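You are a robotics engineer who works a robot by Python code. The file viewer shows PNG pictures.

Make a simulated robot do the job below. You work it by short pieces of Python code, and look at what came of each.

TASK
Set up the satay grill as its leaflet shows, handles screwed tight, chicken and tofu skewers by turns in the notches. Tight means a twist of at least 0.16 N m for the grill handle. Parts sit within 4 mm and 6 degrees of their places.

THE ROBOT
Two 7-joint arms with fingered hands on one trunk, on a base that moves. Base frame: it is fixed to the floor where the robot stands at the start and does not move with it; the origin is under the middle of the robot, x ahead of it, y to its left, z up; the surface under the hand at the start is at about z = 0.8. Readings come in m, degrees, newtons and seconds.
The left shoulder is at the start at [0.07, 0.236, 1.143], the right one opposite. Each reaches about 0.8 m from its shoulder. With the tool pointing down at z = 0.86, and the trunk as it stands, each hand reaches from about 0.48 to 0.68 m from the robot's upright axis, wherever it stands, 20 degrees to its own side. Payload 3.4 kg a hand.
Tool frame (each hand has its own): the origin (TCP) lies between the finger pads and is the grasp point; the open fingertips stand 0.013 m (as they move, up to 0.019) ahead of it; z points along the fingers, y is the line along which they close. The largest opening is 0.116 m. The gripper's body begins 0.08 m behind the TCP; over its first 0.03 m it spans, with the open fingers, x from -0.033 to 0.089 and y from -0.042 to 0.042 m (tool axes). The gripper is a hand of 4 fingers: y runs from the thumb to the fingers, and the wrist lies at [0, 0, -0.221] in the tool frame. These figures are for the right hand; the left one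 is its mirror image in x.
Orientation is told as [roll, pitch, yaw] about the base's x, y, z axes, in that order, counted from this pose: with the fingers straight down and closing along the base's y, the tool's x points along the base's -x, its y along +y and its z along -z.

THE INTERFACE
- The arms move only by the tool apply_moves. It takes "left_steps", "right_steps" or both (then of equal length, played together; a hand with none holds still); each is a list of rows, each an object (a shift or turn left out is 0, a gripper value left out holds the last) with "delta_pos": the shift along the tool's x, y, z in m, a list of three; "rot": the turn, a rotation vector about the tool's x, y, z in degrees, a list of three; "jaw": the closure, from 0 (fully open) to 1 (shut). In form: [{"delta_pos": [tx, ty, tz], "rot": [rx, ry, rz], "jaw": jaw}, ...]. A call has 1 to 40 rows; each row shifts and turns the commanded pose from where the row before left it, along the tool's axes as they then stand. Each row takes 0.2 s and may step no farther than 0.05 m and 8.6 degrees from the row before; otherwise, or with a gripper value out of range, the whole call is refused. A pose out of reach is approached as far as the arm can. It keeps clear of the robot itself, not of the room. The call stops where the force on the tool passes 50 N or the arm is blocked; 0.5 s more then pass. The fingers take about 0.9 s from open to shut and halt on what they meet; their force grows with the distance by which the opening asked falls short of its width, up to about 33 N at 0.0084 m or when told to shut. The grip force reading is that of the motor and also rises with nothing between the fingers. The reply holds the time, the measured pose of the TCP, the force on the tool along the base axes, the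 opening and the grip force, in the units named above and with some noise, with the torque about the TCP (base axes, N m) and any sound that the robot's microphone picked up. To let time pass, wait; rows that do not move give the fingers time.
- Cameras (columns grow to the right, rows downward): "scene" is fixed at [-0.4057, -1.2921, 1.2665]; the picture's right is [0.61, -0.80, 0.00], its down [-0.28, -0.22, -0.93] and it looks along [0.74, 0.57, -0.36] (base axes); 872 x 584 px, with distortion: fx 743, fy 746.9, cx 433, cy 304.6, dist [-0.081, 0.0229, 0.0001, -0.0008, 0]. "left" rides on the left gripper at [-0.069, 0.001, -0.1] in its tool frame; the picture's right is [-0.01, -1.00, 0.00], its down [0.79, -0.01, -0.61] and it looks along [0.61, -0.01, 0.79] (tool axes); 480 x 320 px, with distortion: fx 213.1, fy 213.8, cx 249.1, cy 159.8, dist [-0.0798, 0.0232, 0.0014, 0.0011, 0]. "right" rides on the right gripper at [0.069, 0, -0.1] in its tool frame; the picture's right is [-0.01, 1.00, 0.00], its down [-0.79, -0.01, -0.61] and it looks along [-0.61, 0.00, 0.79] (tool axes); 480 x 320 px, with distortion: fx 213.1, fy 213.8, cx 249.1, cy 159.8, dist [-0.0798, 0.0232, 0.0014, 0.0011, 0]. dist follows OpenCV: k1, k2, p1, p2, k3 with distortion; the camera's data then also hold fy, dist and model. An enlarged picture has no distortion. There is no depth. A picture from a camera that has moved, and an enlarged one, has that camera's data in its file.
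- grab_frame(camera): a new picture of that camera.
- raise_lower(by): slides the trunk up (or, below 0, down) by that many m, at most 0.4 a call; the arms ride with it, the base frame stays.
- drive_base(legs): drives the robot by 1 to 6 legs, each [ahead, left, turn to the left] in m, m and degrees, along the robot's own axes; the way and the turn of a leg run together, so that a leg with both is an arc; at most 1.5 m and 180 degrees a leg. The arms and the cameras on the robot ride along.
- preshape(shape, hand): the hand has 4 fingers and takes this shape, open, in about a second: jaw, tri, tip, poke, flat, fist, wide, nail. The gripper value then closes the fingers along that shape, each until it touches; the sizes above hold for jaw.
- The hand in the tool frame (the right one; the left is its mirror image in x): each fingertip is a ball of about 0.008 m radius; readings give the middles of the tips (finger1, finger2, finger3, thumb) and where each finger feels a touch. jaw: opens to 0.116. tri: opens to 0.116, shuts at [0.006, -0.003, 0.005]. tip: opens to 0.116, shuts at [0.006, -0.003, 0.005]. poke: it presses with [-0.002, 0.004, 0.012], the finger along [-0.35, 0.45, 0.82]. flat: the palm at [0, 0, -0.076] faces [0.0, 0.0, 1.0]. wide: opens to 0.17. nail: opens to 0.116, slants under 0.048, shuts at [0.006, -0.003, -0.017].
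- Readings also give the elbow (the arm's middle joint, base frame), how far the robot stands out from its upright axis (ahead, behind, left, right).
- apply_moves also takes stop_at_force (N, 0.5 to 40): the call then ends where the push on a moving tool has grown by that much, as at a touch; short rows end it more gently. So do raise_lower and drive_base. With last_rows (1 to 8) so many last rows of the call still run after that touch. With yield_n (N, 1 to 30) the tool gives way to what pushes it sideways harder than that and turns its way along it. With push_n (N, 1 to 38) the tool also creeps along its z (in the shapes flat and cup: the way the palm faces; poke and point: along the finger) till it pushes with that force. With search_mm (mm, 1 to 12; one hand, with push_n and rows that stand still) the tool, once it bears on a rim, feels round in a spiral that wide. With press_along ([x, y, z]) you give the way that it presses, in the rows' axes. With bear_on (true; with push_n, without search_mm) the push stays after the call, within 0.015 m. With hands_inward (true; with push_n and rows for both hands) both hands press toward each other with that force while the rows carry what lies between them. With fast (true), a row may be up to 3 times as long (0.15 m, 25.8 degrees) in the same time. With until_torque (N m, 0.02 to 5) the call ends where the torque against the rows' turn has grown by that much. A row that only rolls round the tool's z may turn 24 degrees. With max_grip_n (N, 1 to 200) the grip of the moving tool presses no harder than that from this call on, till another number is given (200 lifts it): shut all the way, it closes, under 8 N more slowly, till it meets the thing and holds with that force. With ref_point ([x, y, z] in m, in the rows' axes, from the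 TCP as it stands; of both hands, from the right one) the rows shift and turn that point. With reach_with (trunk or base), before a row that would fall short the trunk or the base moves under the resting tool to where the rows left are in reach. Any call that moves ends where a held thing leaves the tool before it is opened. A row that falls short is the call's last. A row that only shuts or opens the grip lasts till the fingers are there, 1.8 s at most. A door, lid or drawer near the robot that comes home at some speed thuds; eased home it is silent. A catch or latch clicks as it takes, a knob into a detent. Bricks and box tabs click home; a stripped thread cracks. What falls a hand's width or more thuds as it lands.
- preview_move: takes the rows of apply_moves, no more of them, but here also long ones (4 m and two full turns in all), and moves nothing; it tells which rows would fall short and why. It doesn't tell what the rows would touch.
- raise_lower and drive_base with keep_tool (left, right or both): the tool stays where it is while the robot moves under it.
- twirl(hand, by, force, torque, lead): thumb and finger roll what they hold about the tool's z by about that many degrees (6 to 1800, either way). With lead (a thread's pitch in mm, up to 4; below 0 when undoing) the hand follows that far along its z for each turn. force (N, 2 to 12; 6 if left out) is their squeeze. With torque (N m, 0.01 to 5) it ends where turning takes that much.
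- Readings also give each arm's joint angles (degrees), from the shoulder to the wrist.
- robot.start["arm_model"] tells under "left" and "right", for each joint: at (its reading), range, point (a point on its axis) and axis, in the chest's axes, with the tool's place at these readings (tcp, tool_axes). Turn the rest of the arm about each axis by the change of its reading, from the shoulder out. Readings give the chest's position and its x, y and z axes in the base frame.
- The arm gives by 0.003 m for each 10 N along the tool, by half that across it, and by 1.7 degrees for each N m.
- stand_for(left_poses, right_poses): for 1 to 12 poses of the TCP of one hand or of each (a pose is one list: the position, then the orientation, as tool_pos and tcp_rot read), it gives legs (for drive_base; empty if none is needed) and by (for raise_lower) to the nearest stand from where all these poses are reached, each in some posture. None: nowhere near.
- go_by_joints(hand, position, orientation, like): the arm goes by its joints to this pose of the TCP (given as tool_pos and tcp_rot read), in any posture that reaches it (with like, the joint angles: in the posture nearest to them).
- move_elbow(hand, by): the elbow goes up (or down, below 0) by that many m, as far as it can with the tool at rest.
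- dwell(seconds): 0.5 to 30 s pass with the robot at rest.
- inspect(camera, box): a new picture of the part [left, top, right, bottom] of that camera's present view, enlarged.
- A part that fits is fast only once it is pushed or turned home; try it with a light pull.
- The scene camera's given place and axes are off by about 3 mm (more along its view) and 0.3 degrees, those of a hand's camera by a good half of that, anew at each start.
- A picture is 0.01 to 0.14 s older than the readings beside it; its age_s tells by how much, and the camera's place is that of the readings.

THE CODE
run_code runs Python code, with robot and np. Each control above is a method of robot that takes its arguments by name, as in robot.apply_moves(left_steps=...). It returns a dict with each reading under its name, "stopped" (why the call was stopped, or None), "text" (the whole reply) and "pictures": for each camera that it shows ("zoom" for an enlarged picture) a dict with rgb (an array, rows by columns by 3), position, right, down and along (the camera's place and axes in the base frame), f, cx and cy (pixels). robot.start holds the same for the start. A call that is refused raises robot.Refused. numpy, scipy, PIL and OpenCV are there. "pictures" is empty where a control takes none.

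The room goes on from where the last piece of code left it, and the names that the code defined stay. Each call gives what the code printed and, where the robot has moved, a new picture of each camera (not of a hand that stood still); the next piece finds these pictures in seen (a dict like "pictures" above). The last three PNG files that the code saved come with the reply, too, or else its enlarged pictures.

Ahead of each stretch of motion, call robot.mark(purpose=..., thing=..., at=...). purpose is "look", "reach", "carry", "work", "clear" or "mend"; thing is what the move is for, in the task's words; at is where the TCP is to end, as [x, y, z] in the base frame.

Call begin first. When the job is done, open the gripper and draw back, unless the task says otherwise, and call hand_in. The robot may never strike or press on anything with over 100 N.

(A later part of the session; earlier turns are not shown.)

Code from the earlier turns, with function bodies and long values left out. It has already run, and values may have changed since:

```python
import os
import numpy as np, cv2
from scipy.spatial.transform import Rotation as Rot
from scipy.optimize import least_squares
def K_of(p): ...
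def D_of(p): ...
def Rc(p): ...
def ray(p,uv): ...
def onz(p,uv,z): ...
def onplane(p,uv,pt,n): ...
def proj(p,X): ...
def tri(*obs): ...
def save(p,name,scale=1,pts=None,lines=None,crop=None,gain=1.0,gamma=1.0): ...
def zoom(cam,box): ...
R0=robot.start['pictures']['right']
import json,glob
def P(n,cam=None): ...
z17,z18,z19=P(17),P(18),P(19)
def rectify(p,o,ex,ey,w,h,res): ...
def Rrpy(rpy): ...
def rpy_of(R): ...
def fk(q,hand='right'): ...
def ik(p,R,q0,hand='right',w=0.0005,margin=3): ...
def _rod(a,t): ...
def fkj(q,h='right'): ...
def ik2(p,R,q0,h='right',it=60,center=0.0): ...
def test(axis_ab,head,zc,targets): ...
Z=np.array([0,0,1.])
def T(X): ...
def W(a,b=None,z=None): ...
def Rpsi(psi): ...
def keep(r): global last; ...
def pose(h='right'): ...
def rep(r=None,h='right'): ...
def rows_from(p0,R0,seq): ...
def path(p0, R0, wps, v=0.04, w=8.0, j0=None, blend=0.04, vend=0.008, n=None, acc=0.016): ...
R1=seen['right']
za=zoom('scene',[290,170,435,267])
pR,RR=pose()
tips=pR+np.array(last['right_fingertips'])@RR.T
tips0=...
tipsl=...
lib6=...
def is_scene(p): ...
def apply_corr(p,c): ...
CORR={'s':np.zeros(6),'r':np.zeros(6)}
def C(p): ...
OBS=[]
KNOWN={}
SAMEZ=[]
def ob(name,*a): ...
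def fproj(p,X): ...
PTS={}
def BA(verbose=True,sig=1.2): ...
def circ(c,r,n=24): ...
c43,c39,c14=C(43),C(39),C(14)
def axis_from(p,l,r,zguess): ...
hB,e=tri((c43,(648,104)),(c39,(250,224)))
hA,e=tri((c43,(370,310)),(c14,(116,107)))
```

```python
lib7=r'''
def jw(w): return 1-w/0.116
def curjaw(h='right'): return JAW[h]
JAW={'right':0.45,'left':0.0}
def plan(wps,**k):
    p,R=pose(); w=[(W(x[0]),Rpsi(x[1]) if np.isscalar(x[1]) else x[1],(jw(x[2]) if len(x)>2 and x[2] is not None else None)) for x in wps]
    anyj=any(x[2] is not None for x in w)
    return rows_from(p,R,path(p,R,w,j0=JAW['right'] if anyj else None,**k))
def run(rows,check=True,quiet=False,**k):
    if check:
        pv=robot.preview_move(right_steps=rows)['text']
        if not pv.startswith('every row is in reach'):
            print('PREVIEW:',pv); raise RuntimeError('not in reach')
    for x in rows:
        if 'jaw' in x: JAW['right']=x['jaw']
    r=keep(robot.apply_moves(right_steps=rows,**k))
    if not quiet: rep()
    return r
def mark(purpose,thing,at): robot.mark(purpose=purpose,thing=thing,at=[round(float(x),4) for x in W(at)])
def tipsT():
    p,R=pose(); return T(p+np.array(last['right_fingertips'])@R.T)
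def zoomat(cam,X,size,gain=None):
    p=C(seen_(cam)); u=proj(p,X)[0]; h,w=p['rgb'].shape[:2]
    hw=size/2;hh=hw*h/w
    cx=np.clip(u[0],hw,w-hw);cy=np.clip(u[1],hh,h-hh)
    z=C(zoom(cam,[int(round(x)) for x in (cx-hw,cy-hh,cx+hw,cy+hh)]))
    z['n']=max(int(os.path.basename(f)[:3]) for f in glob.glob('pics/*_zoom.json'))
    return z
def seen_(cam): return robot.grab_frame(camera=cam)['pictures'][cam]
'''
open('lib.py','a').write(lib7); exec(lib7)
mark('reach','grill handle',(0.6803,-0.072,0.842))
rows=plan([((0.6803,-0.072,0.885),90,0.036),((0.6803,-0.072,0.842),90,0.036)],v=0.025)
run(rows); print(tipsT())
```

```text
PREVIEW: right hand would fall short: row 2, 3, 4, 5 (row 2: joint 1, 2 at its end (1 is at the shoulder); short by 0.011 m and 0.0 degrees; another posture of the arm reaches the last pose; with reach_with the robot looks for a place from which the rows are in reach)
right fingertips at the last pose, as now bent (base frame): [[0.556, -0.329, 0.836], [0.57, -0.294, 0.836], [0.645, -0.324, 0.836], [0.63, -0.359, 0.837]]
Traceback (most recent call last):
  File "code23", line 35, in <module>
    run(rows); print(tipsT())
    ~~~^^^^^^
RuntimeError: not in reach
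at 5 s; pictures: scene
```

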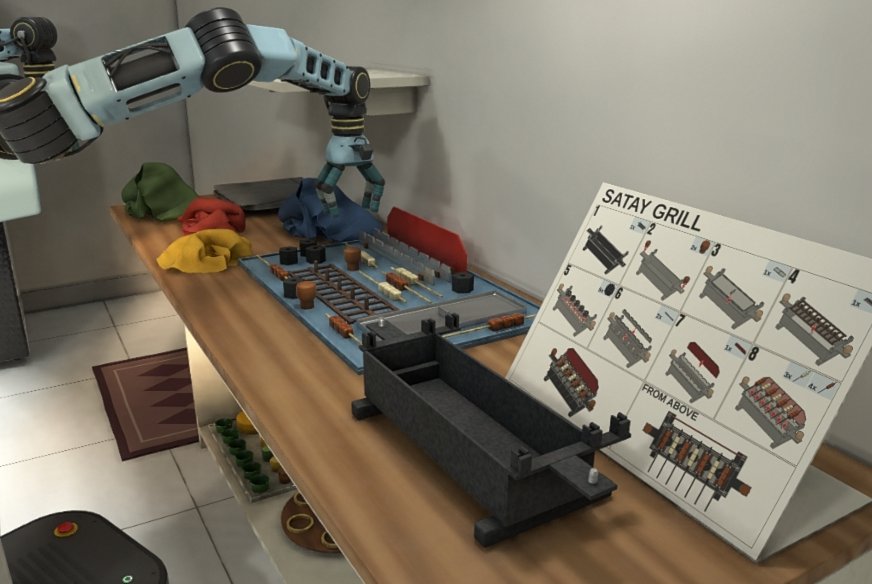

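```python
def chest(): return np.array(last['chest position']),np.array(last['chest axes']).T
def ikT(t,psi,q0=None,dz=0,**k):
    o,Rb=chest(); o=o+[0,0,dz]
    q,e,mg=ik2(Rb.T@(W(t)-o),Rb.T@Rpsi(psi),last['right_joint angles'] if q0 is None else q0,**k)
    return np.round(q,1),round(e*1000,1),round(mg,1),T(Rb@fkj(q)[2][3]+o).round(3)
o,Rb=chest(); print(T(o+Rb@fkj(last['right_joint angles'])[0]))
for dz in (0,-0.05,-0.1,-0.13,-0.16):
    print(dz,ikT((0.6803,-0.072,0.842),90,dz=dz,center=0.2),ikT((0.6803,-0.072,0.9375+dz),90,dz=dz,center=0.2)[:3])
for dz in (0,-0.1,-0.13): print(ikT((0.522,-0.522,0.925),90,dz=dz,center=0.3))
rows=plan([((0.6803,-0.072,0.9375),90,0.036)]);print(robot.preview_move(right_steps=rows)['text'])
```

```text
[ 0.671  -0.0842  0.9386]
0 (array([-65. , 146. ,  29.4,  70.8, -50. ,  54.9,  36.3]), np.float64(36.3), np.float64(1.0), array([ 0.415, -0.234,  1.22 ])) (array([-65. , 146. ,  42.9,  60.2, -54.9,  73.7,  35.1]), np.float64(9.2), np.float64(1.0))
-0.05 (array([-65. , 146. ,  36. ,  65.2, -52. ,  64.7,  35.6]), np.float64(19.4), np.float64(1.0), array([ 0.415, -0.232,  1.172])) (array([-65. , 146. ,  42.9,  60.2, -54.9,  73.7,  35.1]), np.float64(9.2), np.float64(1.0))
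-0.1 (array([-65. , 146. ,  43.6,  59.7, -55.3,  74.6,  35.1]), np.float64(8.5), np.float64(1.0), array([ 0.414, -0.229,  1.125])) (array([-65. , 146. ,  42.9,  60.2, -54.9,  73.7,  35.1]), np.float64(9.2), np.float64(1.0))
-0.13 (array([-65. , 146. ,  48.7,  56.6, -57.9,  80.3,  34.9]), np.float64(4.7), np.float64(1.0), array([ 0.414, -0.228,  1.097])) (array([-65. , 146. ,  42.9,  60.2, -54.9,  73.7,  35.1]), np.float64(9.2), np.float64(1.0))
-0.16 (array([-65. , 146. ,  54.3,  53.7, -61.1,  85.9,  34.8]), np.float64(3.2), np.float64(1.0), array([ 0.413, -0.227,  1.069])) (array([-65. , 146. ,  42.9,  60.2, -54.9,  73.7,  35.1]), np.float64(9.2), np.float64(1.0))
(array([ -37.3,   71.8,   57.7,   74. , -109.5,  103.5,   -9.5]), np.float64(0.0), np.float64(11.5), array([ 0.233, -0.446,  1.085]))
(array([ -52.6,   80.8,   81.1,   69.8, -106. ,  114. ,   -9.9]), np.float64(0.0), np.float64(1.0), array([ 0.25 , -0.447,  1.03 ]))
(array([ -65. ,   82.9,  107.1,   67.9, -101.5,  114. ,   -9.7]), np.float64(15.4), np.float64(1.0), array([ 0.251, -0.447,  1.018]))
right hand would fall short: row 2 (row 2: joint 1, 2 at its end (1 is at the shoulder); short by 0.006 m and 0.0 degrees; another posture of the arm reaches the last pose; with reach_with the robot looks for a place from which the rows are in reach)
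right fingertips at the last pose, as now bent (base frame): [[0.556, -0.329, 0.932], [0.57, -0.294, 0.932], [0.645, -0.324, 0.932], [0.63, -0.359, 0.933]]
at 5 s; pictures: scene
```

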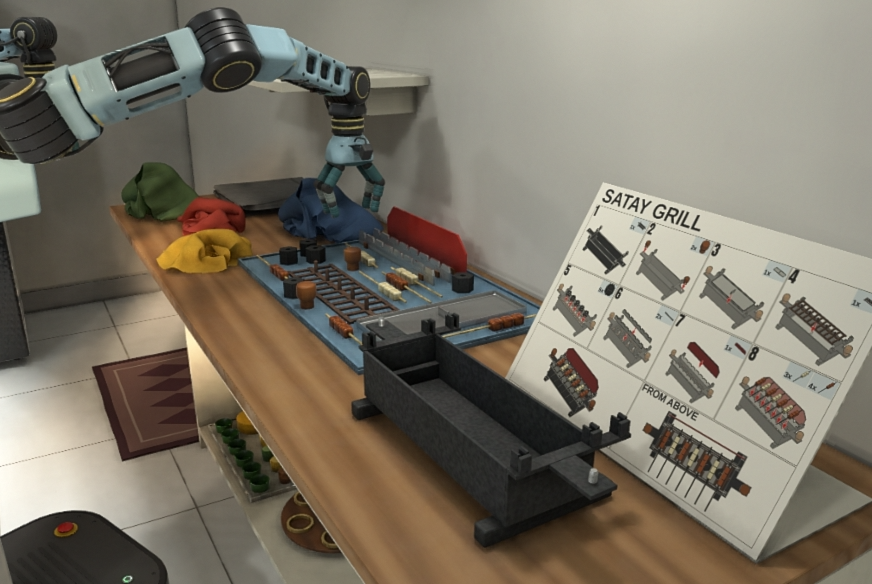

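```python
def ikT(t,psi,q0=None,d=(0,0,0),**k):
    o,Rb=chest(); o=o+W(d)
    q,e,mg=ik2(Rb.T@(W(t)-o),Rb.T@Rpsi(psi),last['right_joint angles'] if q0 is None else q0,**k)
    return np.round(q).tolist(),round(float(e)*1000,1),round(float(mg),1),T(Rb@fkj(q)[2][3]+o).round(3)
for d in [(0.06,0,0),(0.1,0,0),(0.08,0.03,0),(0.12,0.03,0),(0.14,0,0)]:
    print(d,ikT((0.6803,-0.072,0.842),90,d=d,center=0.2),'\n    ',ikT((0.522,-0.522,0.925),90,q0=[10,113,12,111,-59,101,20],d=d,center=0.3))
```

```text
(0.06, 0, 0) ([-65.0, 146.0, 31.0, 77.0, -54.0, 56.0, 43.0], 0.0, 1.0, array([ 0.475, -0.234,  1.22 ])) 
     ([40.0, 122.0, -68.0, 89.0, -63.0, 69.0, -11.0], 0.0, 25.1, array([ 0.244, -0.443,  1.244]))
(0.1, 0, 0) ([-61.0, 141.0, 32.0, 90.0, -63.0, 54.0, 53.0], 0.0, 4.9, array([ 0.506, -0.26 ,  1.229])) 
     ([47.0, 129.0, -76.0, 97.0, -66.0, 68.0, -11.0], 0.0, 18.5, array([ 0.246, -0.443,  1.249]))
(0.08, 0.03, 0) ([-61.0, 139.0, 29.0, 86.0, -60.0, 55.0, 46.0], 0.0, 5.4, array([ 0.484, -0.238,  1.227])) 
     ([42.0, 124.0, -73.0, 86.0, -61.0, 68.0, -17.0], 0.0, 23.5, array([ 0.255, -0.414,  1.245]))
(0.12, 0.03, 0) ([-56.0, 135.0, 27.0, 98.0, -66.0, 53.0, 54.0], 0.0, 10.5, array([ 0.513, -0.258,  1.238])) 
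     ([48.0, 130.0, -79.0, 93.0, -63.0, 67.0, -18.0], 0.0, 16.7, array([ 0.258, -0.411,  1.251]))
(0.14, 0, 0) ([-57.0, 138.0, 30.0, 101.0, -68.0, 53.0, 61.0], 0.0, 9.2, array([ 0.537, -0.276,  1.239])) 
     ([53.0, 135.0, -81.0, 103.0, -68.0, 68.0, -12.0], 0.0, 11.6, array([ 0.249, -0.437,  1.252]))
at 5 s; pictures: none, as the robot has not moved
```

```python
mark('reach','grill handle',(0.6803,-0.072,0.842))
r=keep(robot.drive_base(legs=[[0.10,-0.02,0]],keep_tool='right')); rep(); print(r['robot x, y, heading'])
```

```text
t 7.3 stop None T [ 0.6758 -0.0842  0.9382] rp,psi [-0.1  0.2 89.6] F [-0.9  0.2  0. ] M [0.005 0.013 0.04 ] w 0.0632 g 0.1
  q [-45.0, 131.7, 31.9, 97.3, -63.0, 67.6, 51.5] elbow [ 0.473 -0.293  1.262] chest z 1.1437
[0.1022, -0.0222, -0.1]
at 7 s; pictures: scene, left
```

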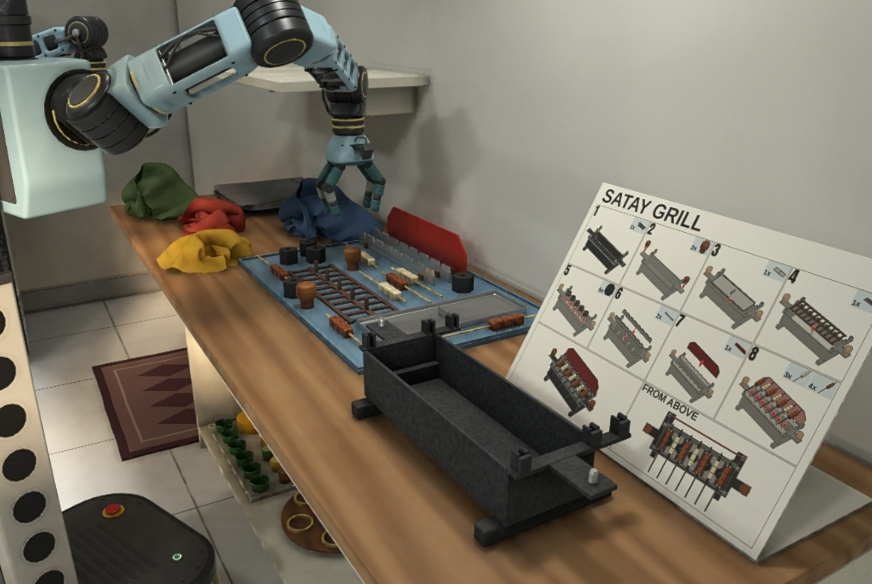

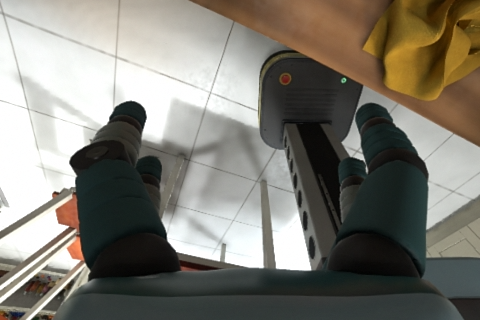

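```python
rows=plan([((0.6803,-0.072,0.885),90,0.036),((0.6803,-0.072,0.842),90,0.036)],v=0.025)
run(rows); print(tipsT()); print(last['right_fingertips'])
za=zoomat('right',W(0.68,-0.072,0.84),200); zb=zoomat('scene',W(0.68,-0.072,0.85),145)
p,R=pose(); print('cam in tool',R.T@(np.array(seen_('right')['position'])-p))
```

```text
t 8.9 stop None T [ 0.6819 -0.0739  0.8401] rp,psi [-0.1  0.  90.2] F [ 0.  -0.1 -0.1] M [ 0.019 -0.046  0.03 ] w 0.0345 g 0.1
  q [-59.4, 137.0, 30.6, 92.7, -65.0, 54.3, 52.1] elbow [ 0.501 -0.259  1.229] chest z 1.1437
  | right joints allow a turn about the tool's z of: [120.0, -220.0]
[[ 0.6567 -0.0928  0.8347]
 [ 0.6571 -0.055   0.8352]
 [ 0.7067 -0.0547  0.835 ]
 [ 0.7079 -0.0929  0.8353]]
[[0.0188, 0.0253, 0.0054], [-0.019, 0.0247, 0.0049], [-0.0191, -0.0249, 0.0051], [0.0191, -0.0259, 0.0048]]
cam in tool [ 0.0683  0.0019 -0.1006]
at 9 s; pictures: scene, right, 054_zoom.png, 056_zoom.png
```

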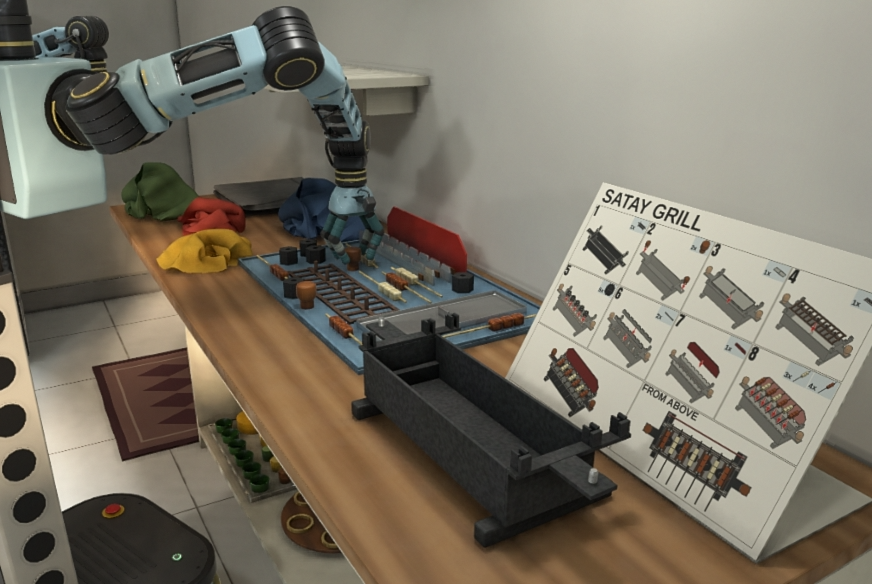

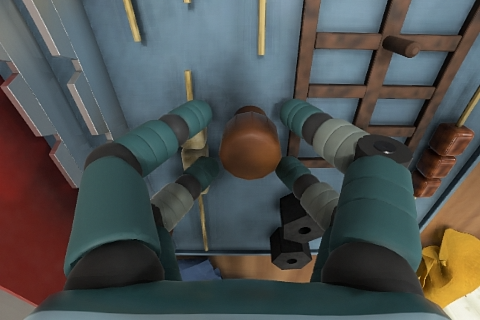

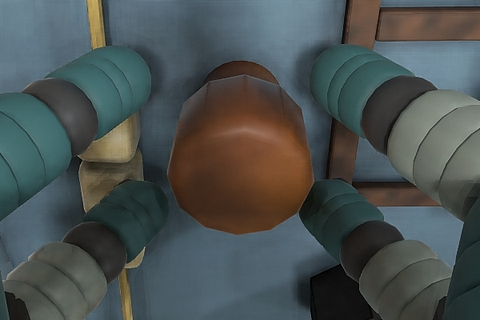

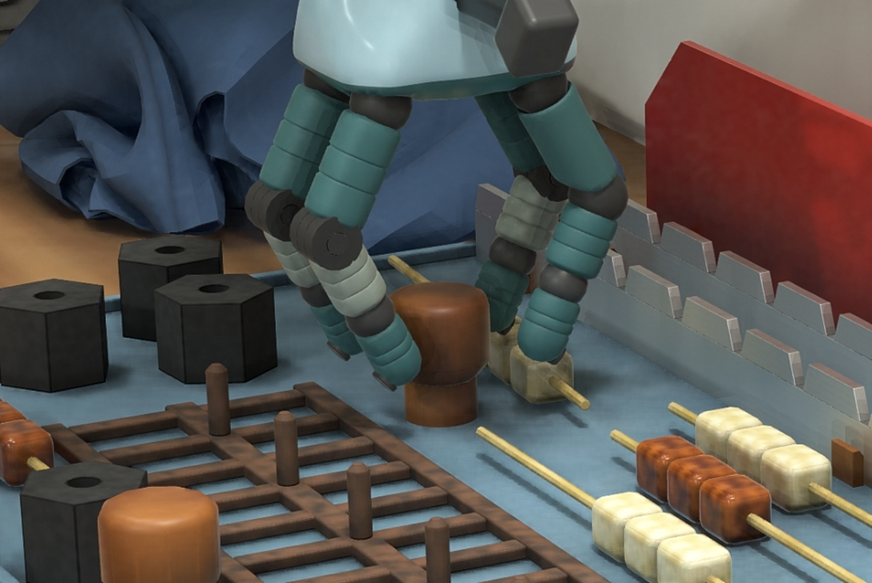

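```python
def step(d=(0,0,0),w=None,rot=None):
    p,R=pose(); row={'delta_pos':[float(x) for x in R.T@W(d)]}
    if rot is not None: row['rot']=[float(x) for x in R.T@W(rot)]
    if w is not None: row['jaw']=float(np.clip(jw(w),0,1))
    return row
run([step((-0.0014,0.0018,0.0015),0.028),{'jaw':1.0},{}],check=False,max_grip_n=14)
print(last['right_fingertips'])
za=zoomat('right',W(0.68,-0.072,0.84),160); zb=zoomat('scene',W(0.68,-0.072,0.85),145)
```

```text
t 10.6 stop None T [ 0.6789 -0.0725  0.8415] rp,psi [-0.1 -0.1 90.2] F [-0.5  0.1  0. ] M [-0.017  0.015  0.04 ] w 0.0126 g 9.5
  q [-59.1, 137.2, 30.6, 93.2, -65.0, 54.2, 52.6] elbow [ 0.501 -0.262  1.232] chest z 1.1436
  | right_touch: [[0.0151, 0.0072, 0.0031], [-0.0139, 0.0069, 0.0033], [-0.0154, -0.0073, 0.003], [0.0149, -0.0069, 0.0017]]
  | right joints allow a turn about the tool's z of: [120.0, -220.0]
[[0.0186, 0.0112, 0.0029], [-0.0194, 0.0091, 0.0015], [-0.0187, -0.0103, 0.002], [0.02, -0.0098, 0.0026]]
at 11 s; pictures: scene, right, 061_zoom.png, 063_zoom.png
```

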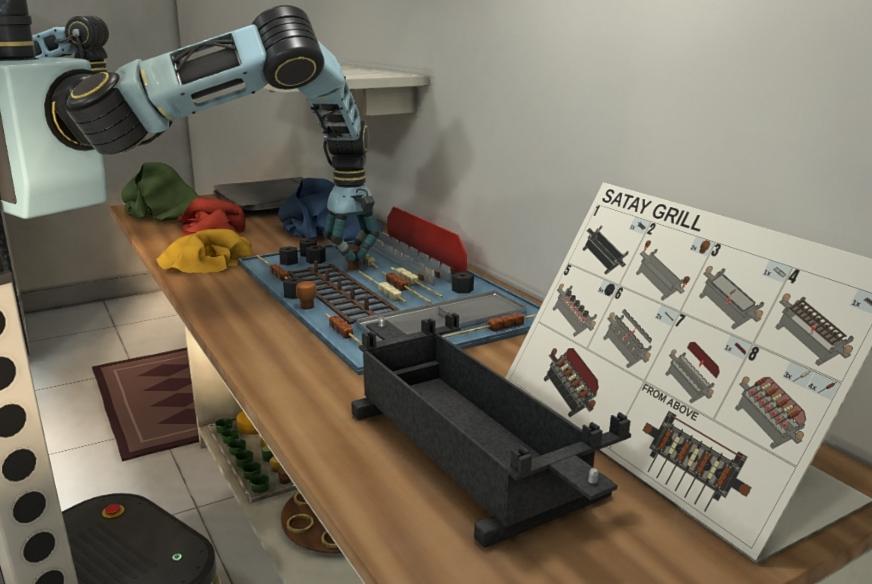

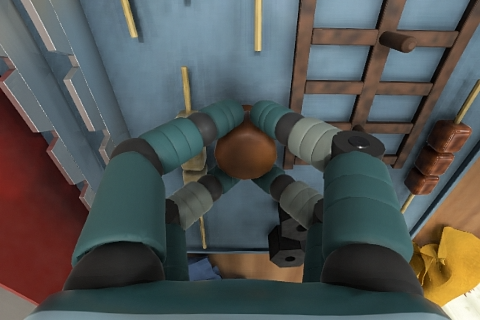

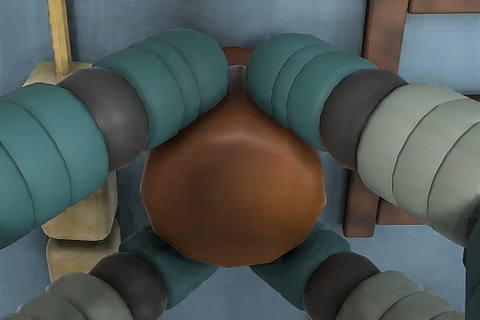

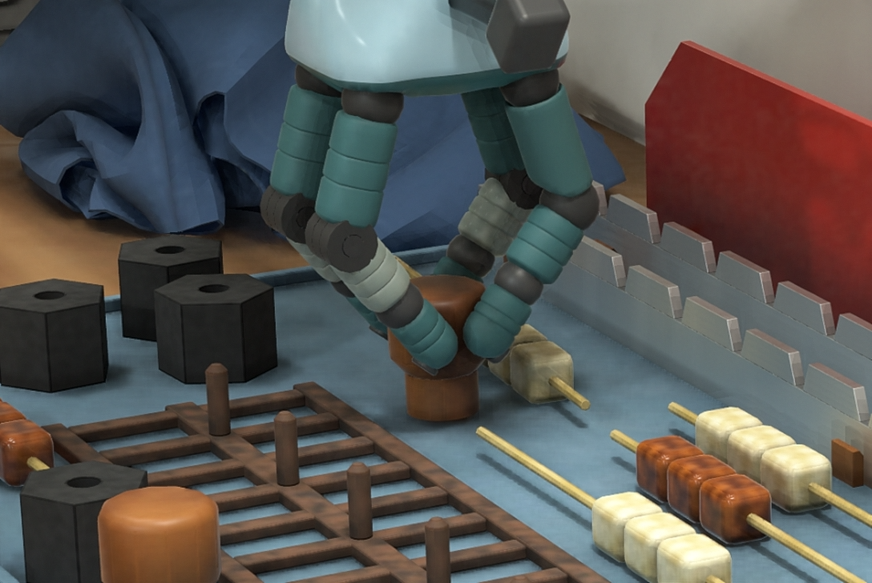

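```python
sL,e=tri((C(10),(367,190)),(C(17),(30,3)));print(T(sL),e)
print(T(onz(C(10),(367,190),0.897)),T(onz(C(11),(600,270),0.897)))
mark('carry','grill handle',(0.52,-0.522,0.93))
rows=plan([((0.676,-0.076,0.90),90),((0.60,-0.29,0.955),160),((0.520,-0.522,0.955),232)])
print(len(rows))
run(rows)
za=zoomat('right',W(0.52,-0.522,0.90),120); zb=zoomat('scene',W(0.52,-0.522,0.915),145)
p,R=pose(); print('cam in tool',R.T@(np.array(seen_('right')['position'])-p))
```

```text
[ 0.5199 -0.5222  0.8958] [1.01, 1.01]
[ 0.5199 -0.5242  0.897 ] [ 0.5229 -0.9388  0.897 ]
22
t 16.3 stop None T [ 0.5202 -0.5195  0.9569] rp,psi [   0.1   -0.3 -128.4] F [ 0.8  1.  -1.4] M [-0.045  0.003 -0.05 ] w 0.0117 g 9.8
  q [-54.6, 55.1, 84.1, 94.0, -109.8, 114.3, -153.4] elbow [ 0.251 -0.433  1.063] chest z 1.1427
  | right_touch: [[0.0148, 0.0076, 0.003], [-0.0132, 0.0065, 0.0016], [-0.0154, -0.0081, 0.0033], [0.0156, -0.0076, 0.0019]]
  | right joints allow a turn about the tool's z of: [320.0, -20.0]
cam in tool [ 0.0692 -0.0006 -0.1017]
at 16 s; pictures: scene, right, 068_zoom.png, 070_zoom.png
```

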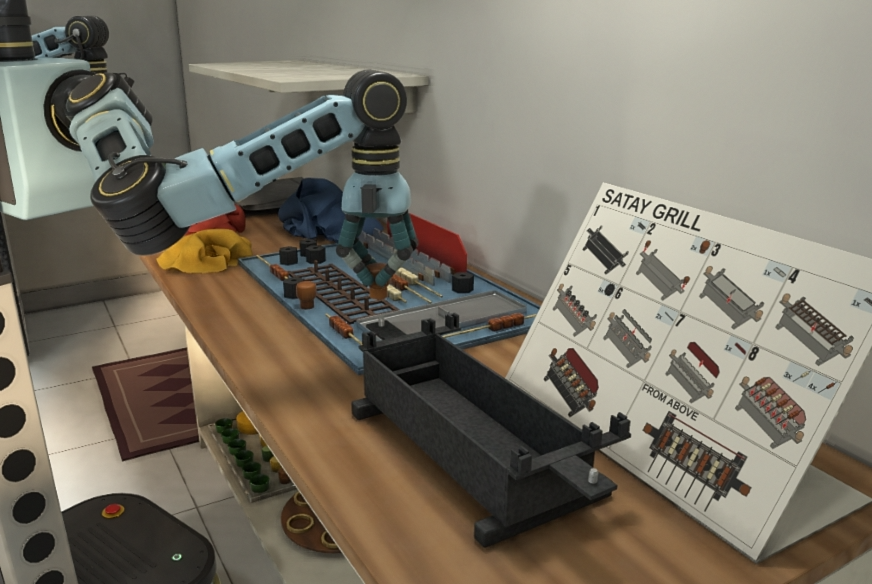

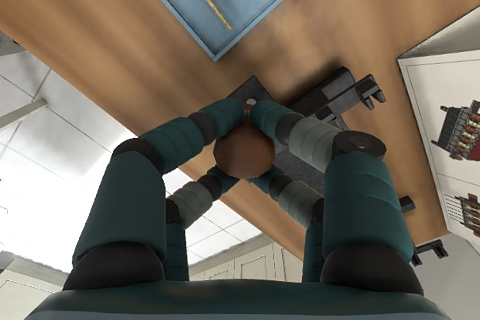

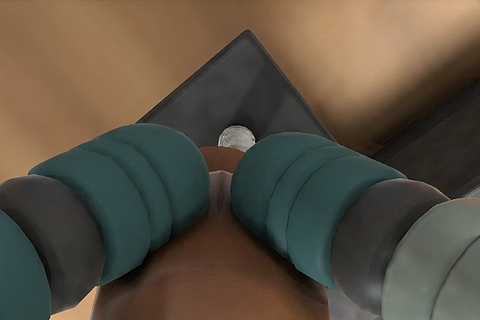

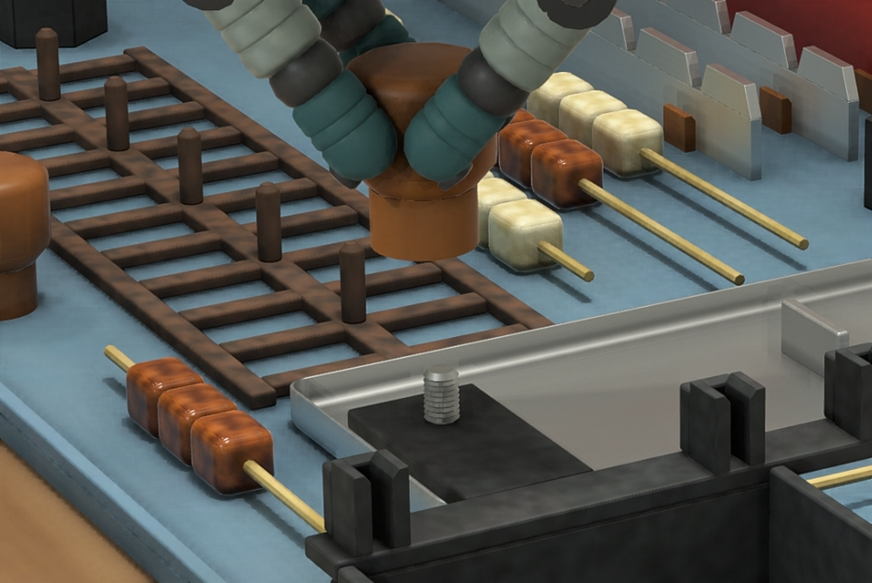

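```python
zA=zoom('right',[300,55,400,122]); zB=zoom('right',[170,0,290,80]); zC=zoom('right',[380,185,480,280])
```

```text
at 16 s; pictures: 073_zoom.png, 074_zoom.png, 075_zoom.png
```

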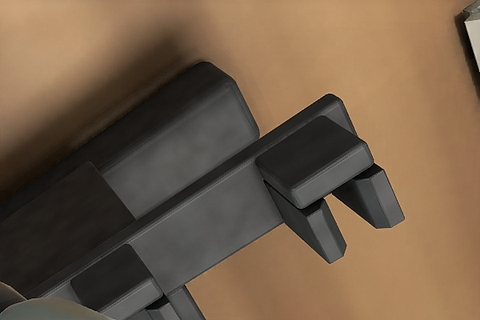

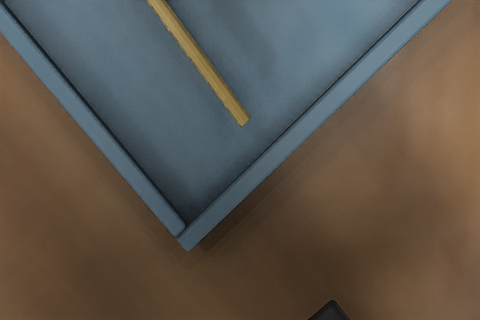

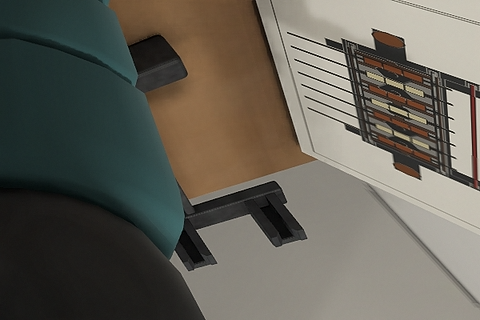

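```python
ob('studL',(68,(237,139)),(70,(441,370)))
ob('c1end',(74,(245,122.5)),(16,(80.5,88)),(17,(205,60.5)))
ob('matc',(74,(188,251)),(10,(249,446)))
SAMEZ[1].append('c1end')
BA()
c68,c70=C(68),C(70)
p,R=pose()
def cyl(c,ax,prof,n=24):
    ax=np.array(ax)/np.linalg.norm(ax); e1=np.cross(ax,[1,0,0]);e1/=np.linalg.norm(e1);e2=np.cross(ax,e1);t=np.linspace(0,2*np.pi,n+1)
    return [np.array(c)+h*ax+r*(np.outer(np.cos(t),e1)+np.outer(np.sin(t),e2)) for h,r in prof]
HP=[(0,.012),(.0145,.012),(.0195,.017),(.037,.017),(.041,.013)]
b0=p+R@[0,0,0.031]
sL=PTS['studL']
save(c70,'a.png',2,crop=(260,0,620,460),lines=cyl(b0,-R[:,2],HP)+cyl(sL,Z,[(0,.003),(-.001,.004),(-.012,.004)]))
save(c68,'b.png',2,lines=cyl(b0,-R[:,2],HP)+cyl(sL,Z,[(0,.003),(-.001,.004),(-.012,.004)]))
```

```text
scene [-1.2312  0.3939 -0.1304] [-0.0309 -0.0303 -0.1639] right [0.1576 0.4582 1.9018] [-0.0679  0.0247  0.1795] rms 0.41412734633788506
sd [1.9624 1.5836 2.7892] [0.0705 0.0887 0.0811] [0.7193 0.8723 0.6701] [0.1163 0.097  0.1161]
c1end [ 0.5345 -0.473   0.8173] [(0.2, -0.1), (0.1, -0.7), (0.1, 0.2)]
c1tip [ 0.5337 -0.2886  0.8173] [(-0.3, 0.4), (-0.3, 1.0)]
c2tip [ 0.54   -0.1028  0.8173] [(-0.2, 0.4), (-0.8, -1.0)]
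c3end [ 0.7098 -0.3264  0.8173] [(0.1, -0.3), (0.1, -0.6)]
c3tip [ 0.709  -0.1414  0.8173] [(-0.2, 0.3), (-0.0, 0.7), (-0.1, -0.1)]
cA [ 0.5284 -0.1556  0.8366] [(-0.4, 0.0), (-0.5, 0.6)]
cB [0.5852 0.0316 0.8366] [(-0.1, 0.3), (-0.0, 0.5), (0.0, -0.1)]
cC [0.6402 0.0626 0.8366] [(-0.0, -0.2), (0.0, -0.2), (0.2, -0.0)]
cD [0.6358 0.0115 0.8366] [(0.3, 0.4), (0.3, -0.1), (-0.7, -0.3)]
cE [ 0.8023 -0.2814  0.8366] [(0.3, -0.0), (0.7, -0.5), (-0.2, -0.2)]
f0_0 [ 0.4346 -0.1644  1.1121] [(0.0, 0.1)]
f0_1 [ 0.4691 -0.1504  1.1113] [(0.1, 0.3)]
f0_2 [ 0.5187 -0.2724  1.1111] [(0.2, 0.3)]
f0_3 [ 0.4841 -0.2873  1.1112] [(0.0, 0.3)]
f1_0 [ 0.6343 -0.1036  0.9323] [(0.1, -0.2)]
f1_1 [ 0.633  -0.0657  0.9322] [(0.1, 0.0)]
f1_2 [ 0.7141 -0.0666  0.9322] [(0.0, -0.1)]
f1_3 [ 0.7144 -0.1043  0.9332] [(-0.1, -0.2)]
matc [ 0.4997 -0.4864  0.812 ] [(0.7, -0.2), (-0.7, -0.1)]
peg2 [ 0.6056 -0.123   0.8361] [(-0.1, -0.1), (-0.1, -0.0)]
studL [ 0.5216 -0.5195  0.8949] [(-0.5, 0.1), (0.6, 0.0)]
t1end [ 0.6736 -0.1173  0.8173] [(0.3, 0.1), (0.8, 0.8), (0.6, -0.3)]
t1tip [ 0.6745 -0.3024  0.8173] [(-0.4, -0.5), (-0.9, -0.1), (0.0, 0.6)]
t2end [ 0.7405 -0.3105  0.8173] [(0.2, 0.0), (0.5, -0.6)]
t2tip [ 0.7379 -0.1255  0.8173] [(0.3, -0.2), (-0.1, 0.6), (0.6, -0.1)]
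t3end [0.7283 0.0755 0.8173] [(-0.1, -0.0), (1.6, -0.6), (0.4, 0.4)]
t3tip [ 0.7146 -0.1093  0.8173] [(-0.1, -0.1), (-0.6, 0.1), (-0.8, -0.5), (-0.4, -0.1)]
at 16 s; pictures: a.png, b.png
```

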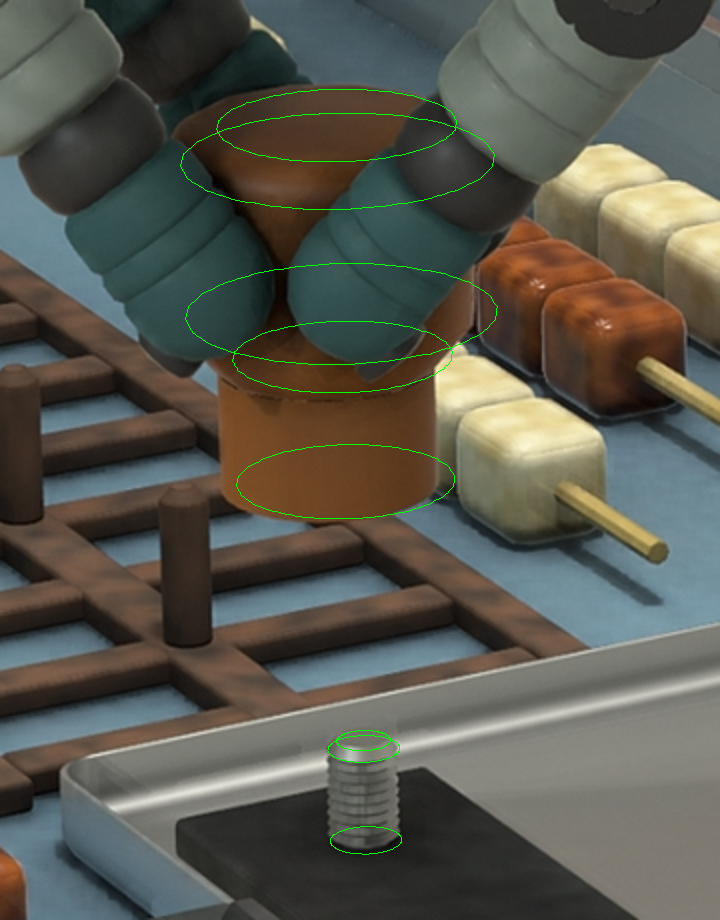

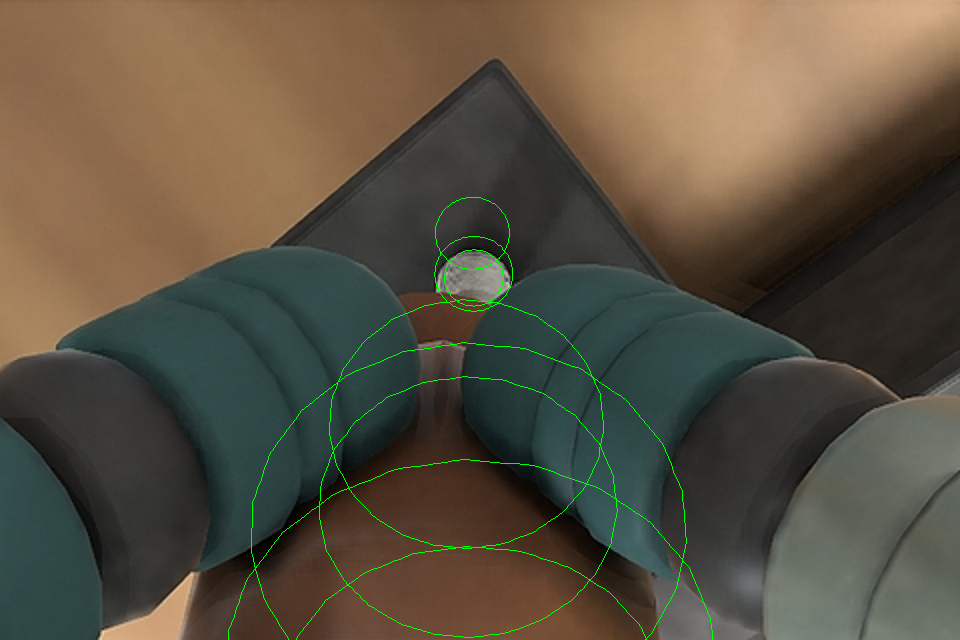

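```python
lib8=r'''
from scipy.spatial import ConvexHull
MM=np.array([0.069,0.0003,-0.1]);RM=Rot.from_matrix(np.array([[-0.0085,-0.795,-0.6066],[1,-0.0077,-0.0039],[-0.0015,-0.6066,0.795]])).as_matrix()
def pose_c(pic=None):
    pic=pic or seen_('right'); R=Rc(pic)@RM.T
    return np.array(pic['position'])-R@MM,R
def pproj(p,X):
    X=np.atleast_2d(X)
    if p.get('dist') is not None: return proj(p,X)
    c=(X-np.array(p['position']))@Rc(p); return np.c_[p['f']*c[:,0]/c[:,2]+p['cx'],p['f']*c[:,1]/c[:,2]+p['cy']]
def hull_d(p,V,uvs):
    h=ConvexHull(pproj(p,V)); return np.array([(h.equations[:,:2]@np.array(u,float)+h.equations[:,2]).max() for u in uvs])
def cyl(c,ax,prof,n=36):
    ax=np.array(ax)/np.linalg.norm(ax); e1=np.cross(ax,[1,0,0]);e1/=np.linalg.norm(e1);e2=np.cross(ax,e1);t=np.linspace(0,2*np.pi,n+1)
    return [np.array(c)+h*ax+r*(np.outer(np.cos(t),e1)+np.outer(np.sin(t),e2)) for h,r in prof]
def edge(p,uv,d,half=5,wid=2):
    # subpixel strongest colour edge near uv along direction d
    from scipy.ndimage import map_coordinates,gaussian_filter1d
    d=np.array(d,float);d/=np.linalg.norm(d);t=np.array([-d[1],d[0]]);s=np.arange(-half,half+.01,.1)
    im=np.asarray(p['rgb']).astype(float);pr=0
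    for k in range(-wid,wid+1):
        q=np.array(uv)+s[:,None]*d+k*t
        pr=pr+np.array([map_coordinates(im[...,c],[q[:,1],q[:,0]],order=1,mode='nearest') for c in range(3)])
    g=np.linalg.norm(gaussian_filter1d(pr,8,axis=1,order=1,mode='nearest'),axis=0)
    return np.array(uv)+s[g.argmax()]*d
'''
open('lib.py','a').write(lib8); exec(lib8)
OBS[:]=[o for o in OBS if o[0]!='studL']
ob('studLb',(68,(236.5,143)),(70,(442,418.5)))
# fingertip references: camera-based tool poses
for nm,pic,tp in (('f0',R0,robot.start['right_fingertips']),('f1',R1,[[0.0187,0.0395,0.0046],[-0.019,0.0409,0.0051],[-0.0187,-0.0399,0.0052],[0.0187,-0.0402,0.0036]])):
    p,R=pose_c(pic)
    for i in range(4): KNOWN['%s_%d'%(nm,i)]=(p+R@np.array(tp[i]),0.0015)
BA(False); print(T(PTS['studLb']))
c68,c70=C(68),C(70)
p,R=pose_c(); print(T(p),T(pose()[0]))
def fit_handle(obs,c0,ax0):
    def f(x):
        c=c0+x[:3];ax=ax0+np.array([x[3],x[4],0]);cs=cyl(c,ax,HP);neck=np.vstack(cs[:2]);head=np.vstack(cs[1:])
        res=[]
        for pic,part,uvs in obs: res+=list(hull_d(pic,neck if part=='n' else head,uvs))
        return np.r_[res,x[3:]/0.06,x[:3]/0.005]
    s=least_squares(f,np.zeros(5),x_scale=[.001,.001,.001,.02,.02],diff_step=None); print('res',s.fun.round(1))
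    return c0+s.x[:3],(ax0+np.array([s.x[3],s.x[4],0]))
HP=[(0,.012),(.0145,.012),(.0195,.0167),(.037,.0167),(.0415,.013)]
E=edge
obs=[(c70,'n',[E(c70,(370,207),(1,0)),E(c70,(371,238),(1,0)),E(c70,(478,205),(1,0)),E(c70,(479,235),(1,0)),E(c70,(427,260),(0,1))]),
     (c70,'h',[E(c70,(425,42),(0,1)),E(c70,(497,143),(1,0),3),E(c70,(351,62),(1,1),3)]),
     (c68,'n',[E(c68,(210,147),(0,1),3),E(c68,(238,150),(-.3,1),3)]),(c68,'h',[E(c68,(95,305),(1,0.2),4),E(c68,(328,305),(1,0),4)])]
print([np.round(o[2],1).tolist() for o in obs])
hb,hax=fit_handle(obs,p+R@[0,0,0.031],-R[:,2])
print('bottom',T(hb),'axis',T(hax),'in tool',R.T@(hb-p),R.T@hax)
sL=PTS['studLb']
SP=[(0,.004),(0.011,.004),(.012,.003)]
save(c70,'a.png',2,crop=(260,0,620,460),lines=cyl(hb,hax,HP)+cyl(sL,Z,SP))
save(c68,'b.png',2,lines=cyl(hb,hax,HP)+cyl(sL,Z,SP))
```

```text
scene [-1.2591 -0.1461 -1.8506] [-0.0548 -0.0385 -0.2196] right [0.8591 0.6538 1.9006] [-0.0258 -0.0101  0.0828] rms 0.3823846092969724
sd [1.9473 1.5386 2.8401] [0.0701 0.089  0.0812] [0.7184 0.8762 0.6935] [0.1134 0.0977 0.1093]
[ 0.519  -0.5238  0.8853]
[ 0.5194 -0.5188  0.9587] [ 0.5202 -0.5195  0.9569]
[[[368.5, 207.0], [369.7, 238.0], [477.4, 205.0], [476.9, 235.0], [427.0, 262.3]], [[425.0, 42.3], [496.8, 143.0], [349.6, 60.6]], [[210.0, 145.9], [238.2, 149.3]], [[92.6, 304.5], [327.6, 305.0]]]
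res [-1.  -0.6  0.3 -1.5  2.9 -0.4  0.8  4.9  0.1  0.1  0.1  1.5 -0.5 -0.  -0.   0.3 -0.4]
bottom [ 0.5187 -0.5176  0.9258] axis [-0.027 -0.006  1.   ] in tool [ 0.0007 -0.0014  0.0329] [-0.0281 -0.0154 -0.9998]
at 16 s; pictures: a.png, b.png
```

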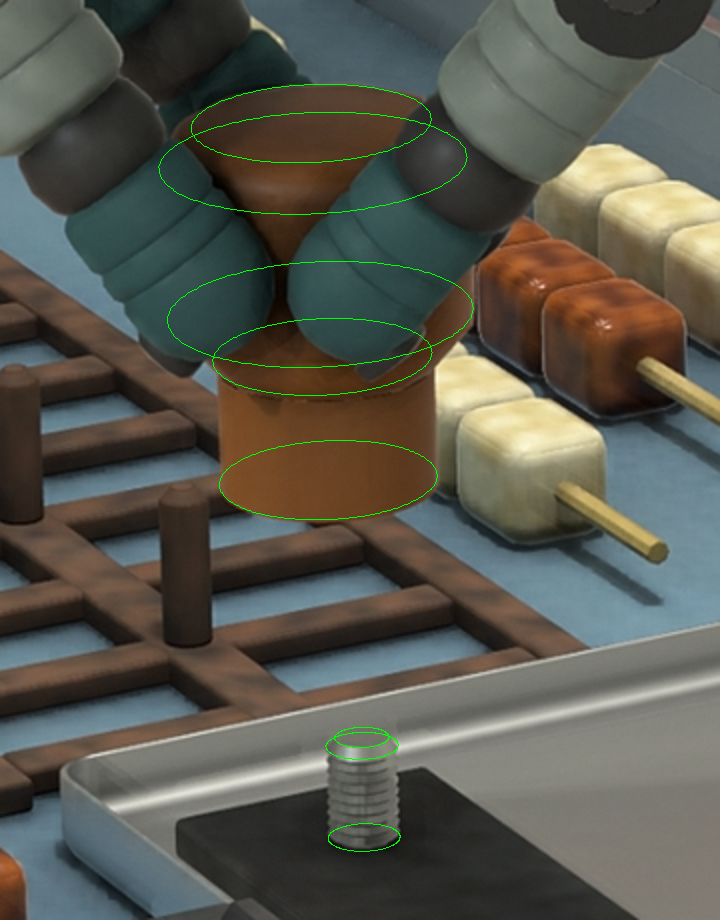

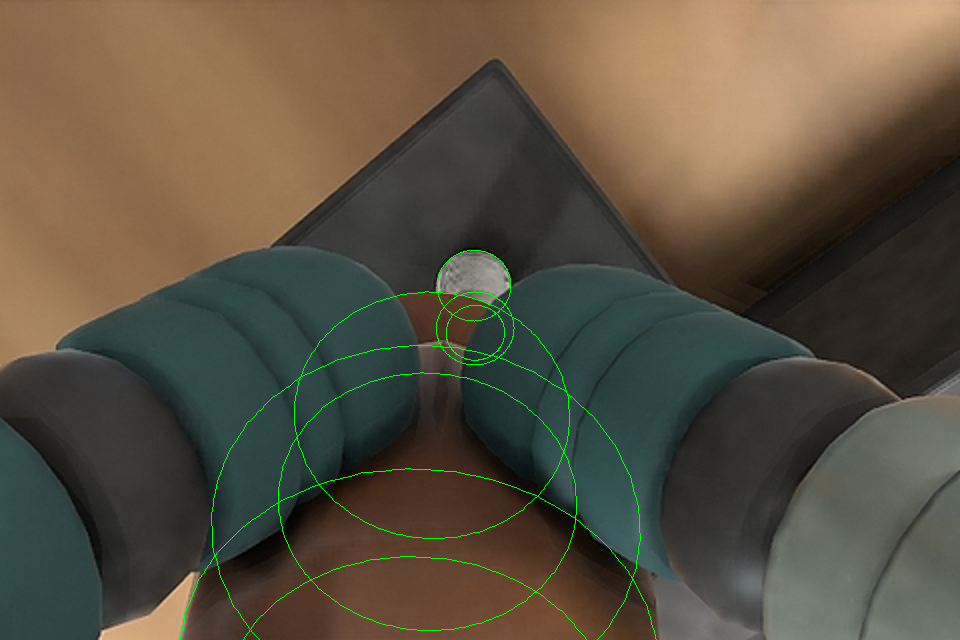

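```python
def rel(d,psi=None,w=None,via=None,**k):
    p,R=pose(); t=T(p)
    wps=[]
    if via is not None: wps.append((t+np.array(via),R if psi is None else psi,None))
    wps.append((t+np.array(d),R if psi is None else psi,w))
    return plan(wps,**k)
mark('carry','grill handle',(0.5205,-0.5257,0.925))
run(rel((0.0003,-0.0062,-0.026),via=(0.0003,-0.0062,-0.014),v=0.012))
zb=zoomat('scene',W(0.52,-0.522,0.915),145)
p2,R2=pose_c(); hb2=p2+R2@R.T@(hb-p); print(T(p2),T(hb2))
save(zb,'a.png',2,crop=(260,100,620,460),lines=cyl(hb2,hax,HP)+cyl(sL,Z,SP))
```

```text
t 17.4 stop None T [ 0.519  -0.5269  0.9311] rp,psi [   0.    -0.3 -128.4] F [-0.3 -0.1 -0.3] M [0.005 0.013 0.01 ] w 0.0117 g 9.4
  q [-54.7, 53.6, 80.8, 92.7, -110.7, 110.1, -154.9] elbow [ 0.246 -0.432  1.061] chest z 1.1427
  | right_touch: [[0.0151, 0.0064, 0.0026], [-0.0133, 0.0061, 0.0018], [-0.0147, -0.0068, 0.0031], [0.0155, -0.0074, 0.0025]]
  | right joints allow a turn about the tool's z of: [330.0, -10.0]
[ 0.5183 -0.5265  0.9328] [ 0.5174 -0.5252  0.8999]
at 17 s; pictures: scene, right, a.png
```

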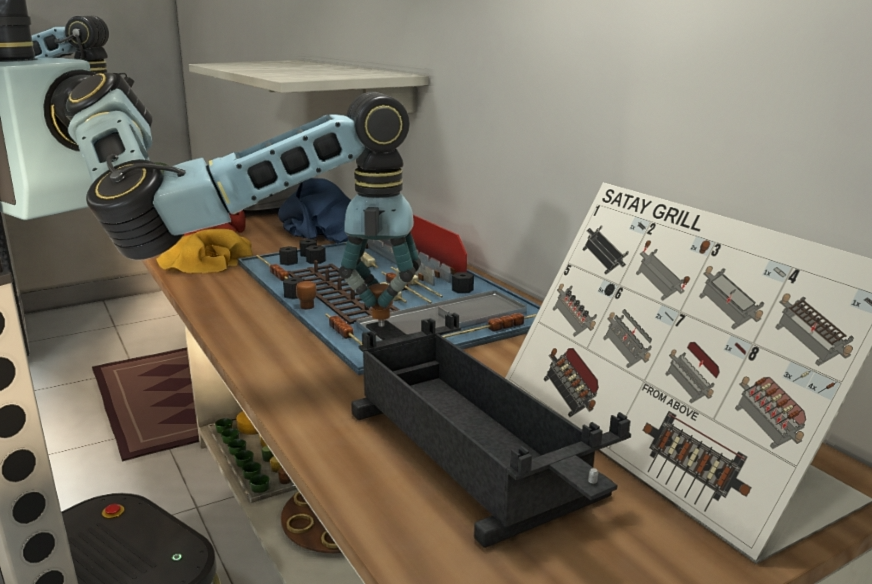

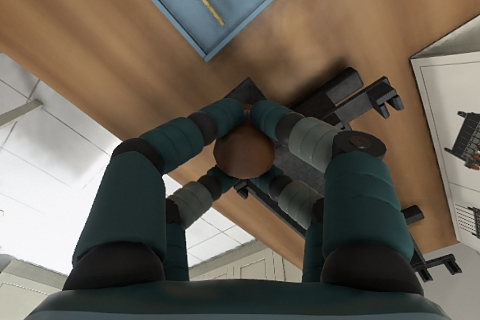

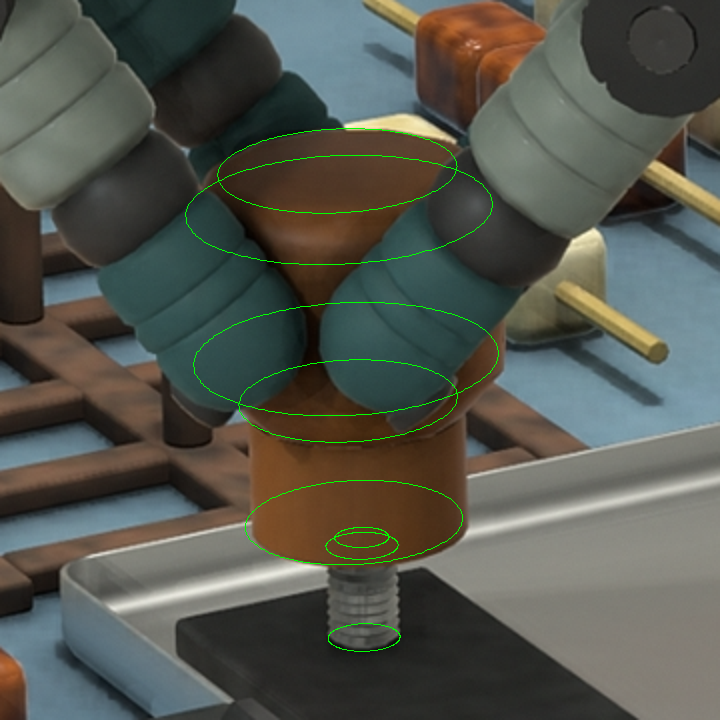

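```python
rows=[step((0.001,0.0014,0))]+[step((0,0,-0.002))]*7
run(rows,check=False,stop_at_force=3)
zb=zoomat('scene',W(0.52,-0.522,0.915),145)
p2,R2=pose_c(); hb2=p2+R2@R.T@(hb-p); print(T(p2),T(hb2))
save(zb,'a.png',2,crop=(260,100,620,460),lines=cyl(sL,Z,SP+[(0.009,0.012)]))
```

```text
t 19.4 stop stopped in row 7 (right hand): the force on the tool changed by as much as was asked; the commanded pose now lies on the row's line, as far along as the tool got T [ 0.5195 -0.5254  0.9226] rp,psi [   0.    -0.3 -128.4] F [ 0.6 -0.6  0. ] M [ 0.041  0.006 -0.02 ] w 0.0113 g 13.2
  q [-54.6, 53.1, 79.3, 93.0, -110.8, 108.8, -154.6] elbow [ 0.239 -0.433  1.057] chest z 1.1427
  | right_touch: [[0.0148, 0.0084, 0.0033], [-0.0133, 0.0061, 0.0042], [-0.015, -0.0069, 0.0032], [0.0162, -0.0066, 0.0033]]
  | right joints allow a turn about the tool's z of: [330.0, -20.0]
  | stopped in row 7 (right hand): the force on the tool changed by as much as was asked; the commanded pose now lies on the row's line, as far along as the tool got
[ 0.5202 -0.5238  0.923 ] [ 0.5194 -0.5224  0.8901]
at 19 s; pictures: scene, right, a.png
```

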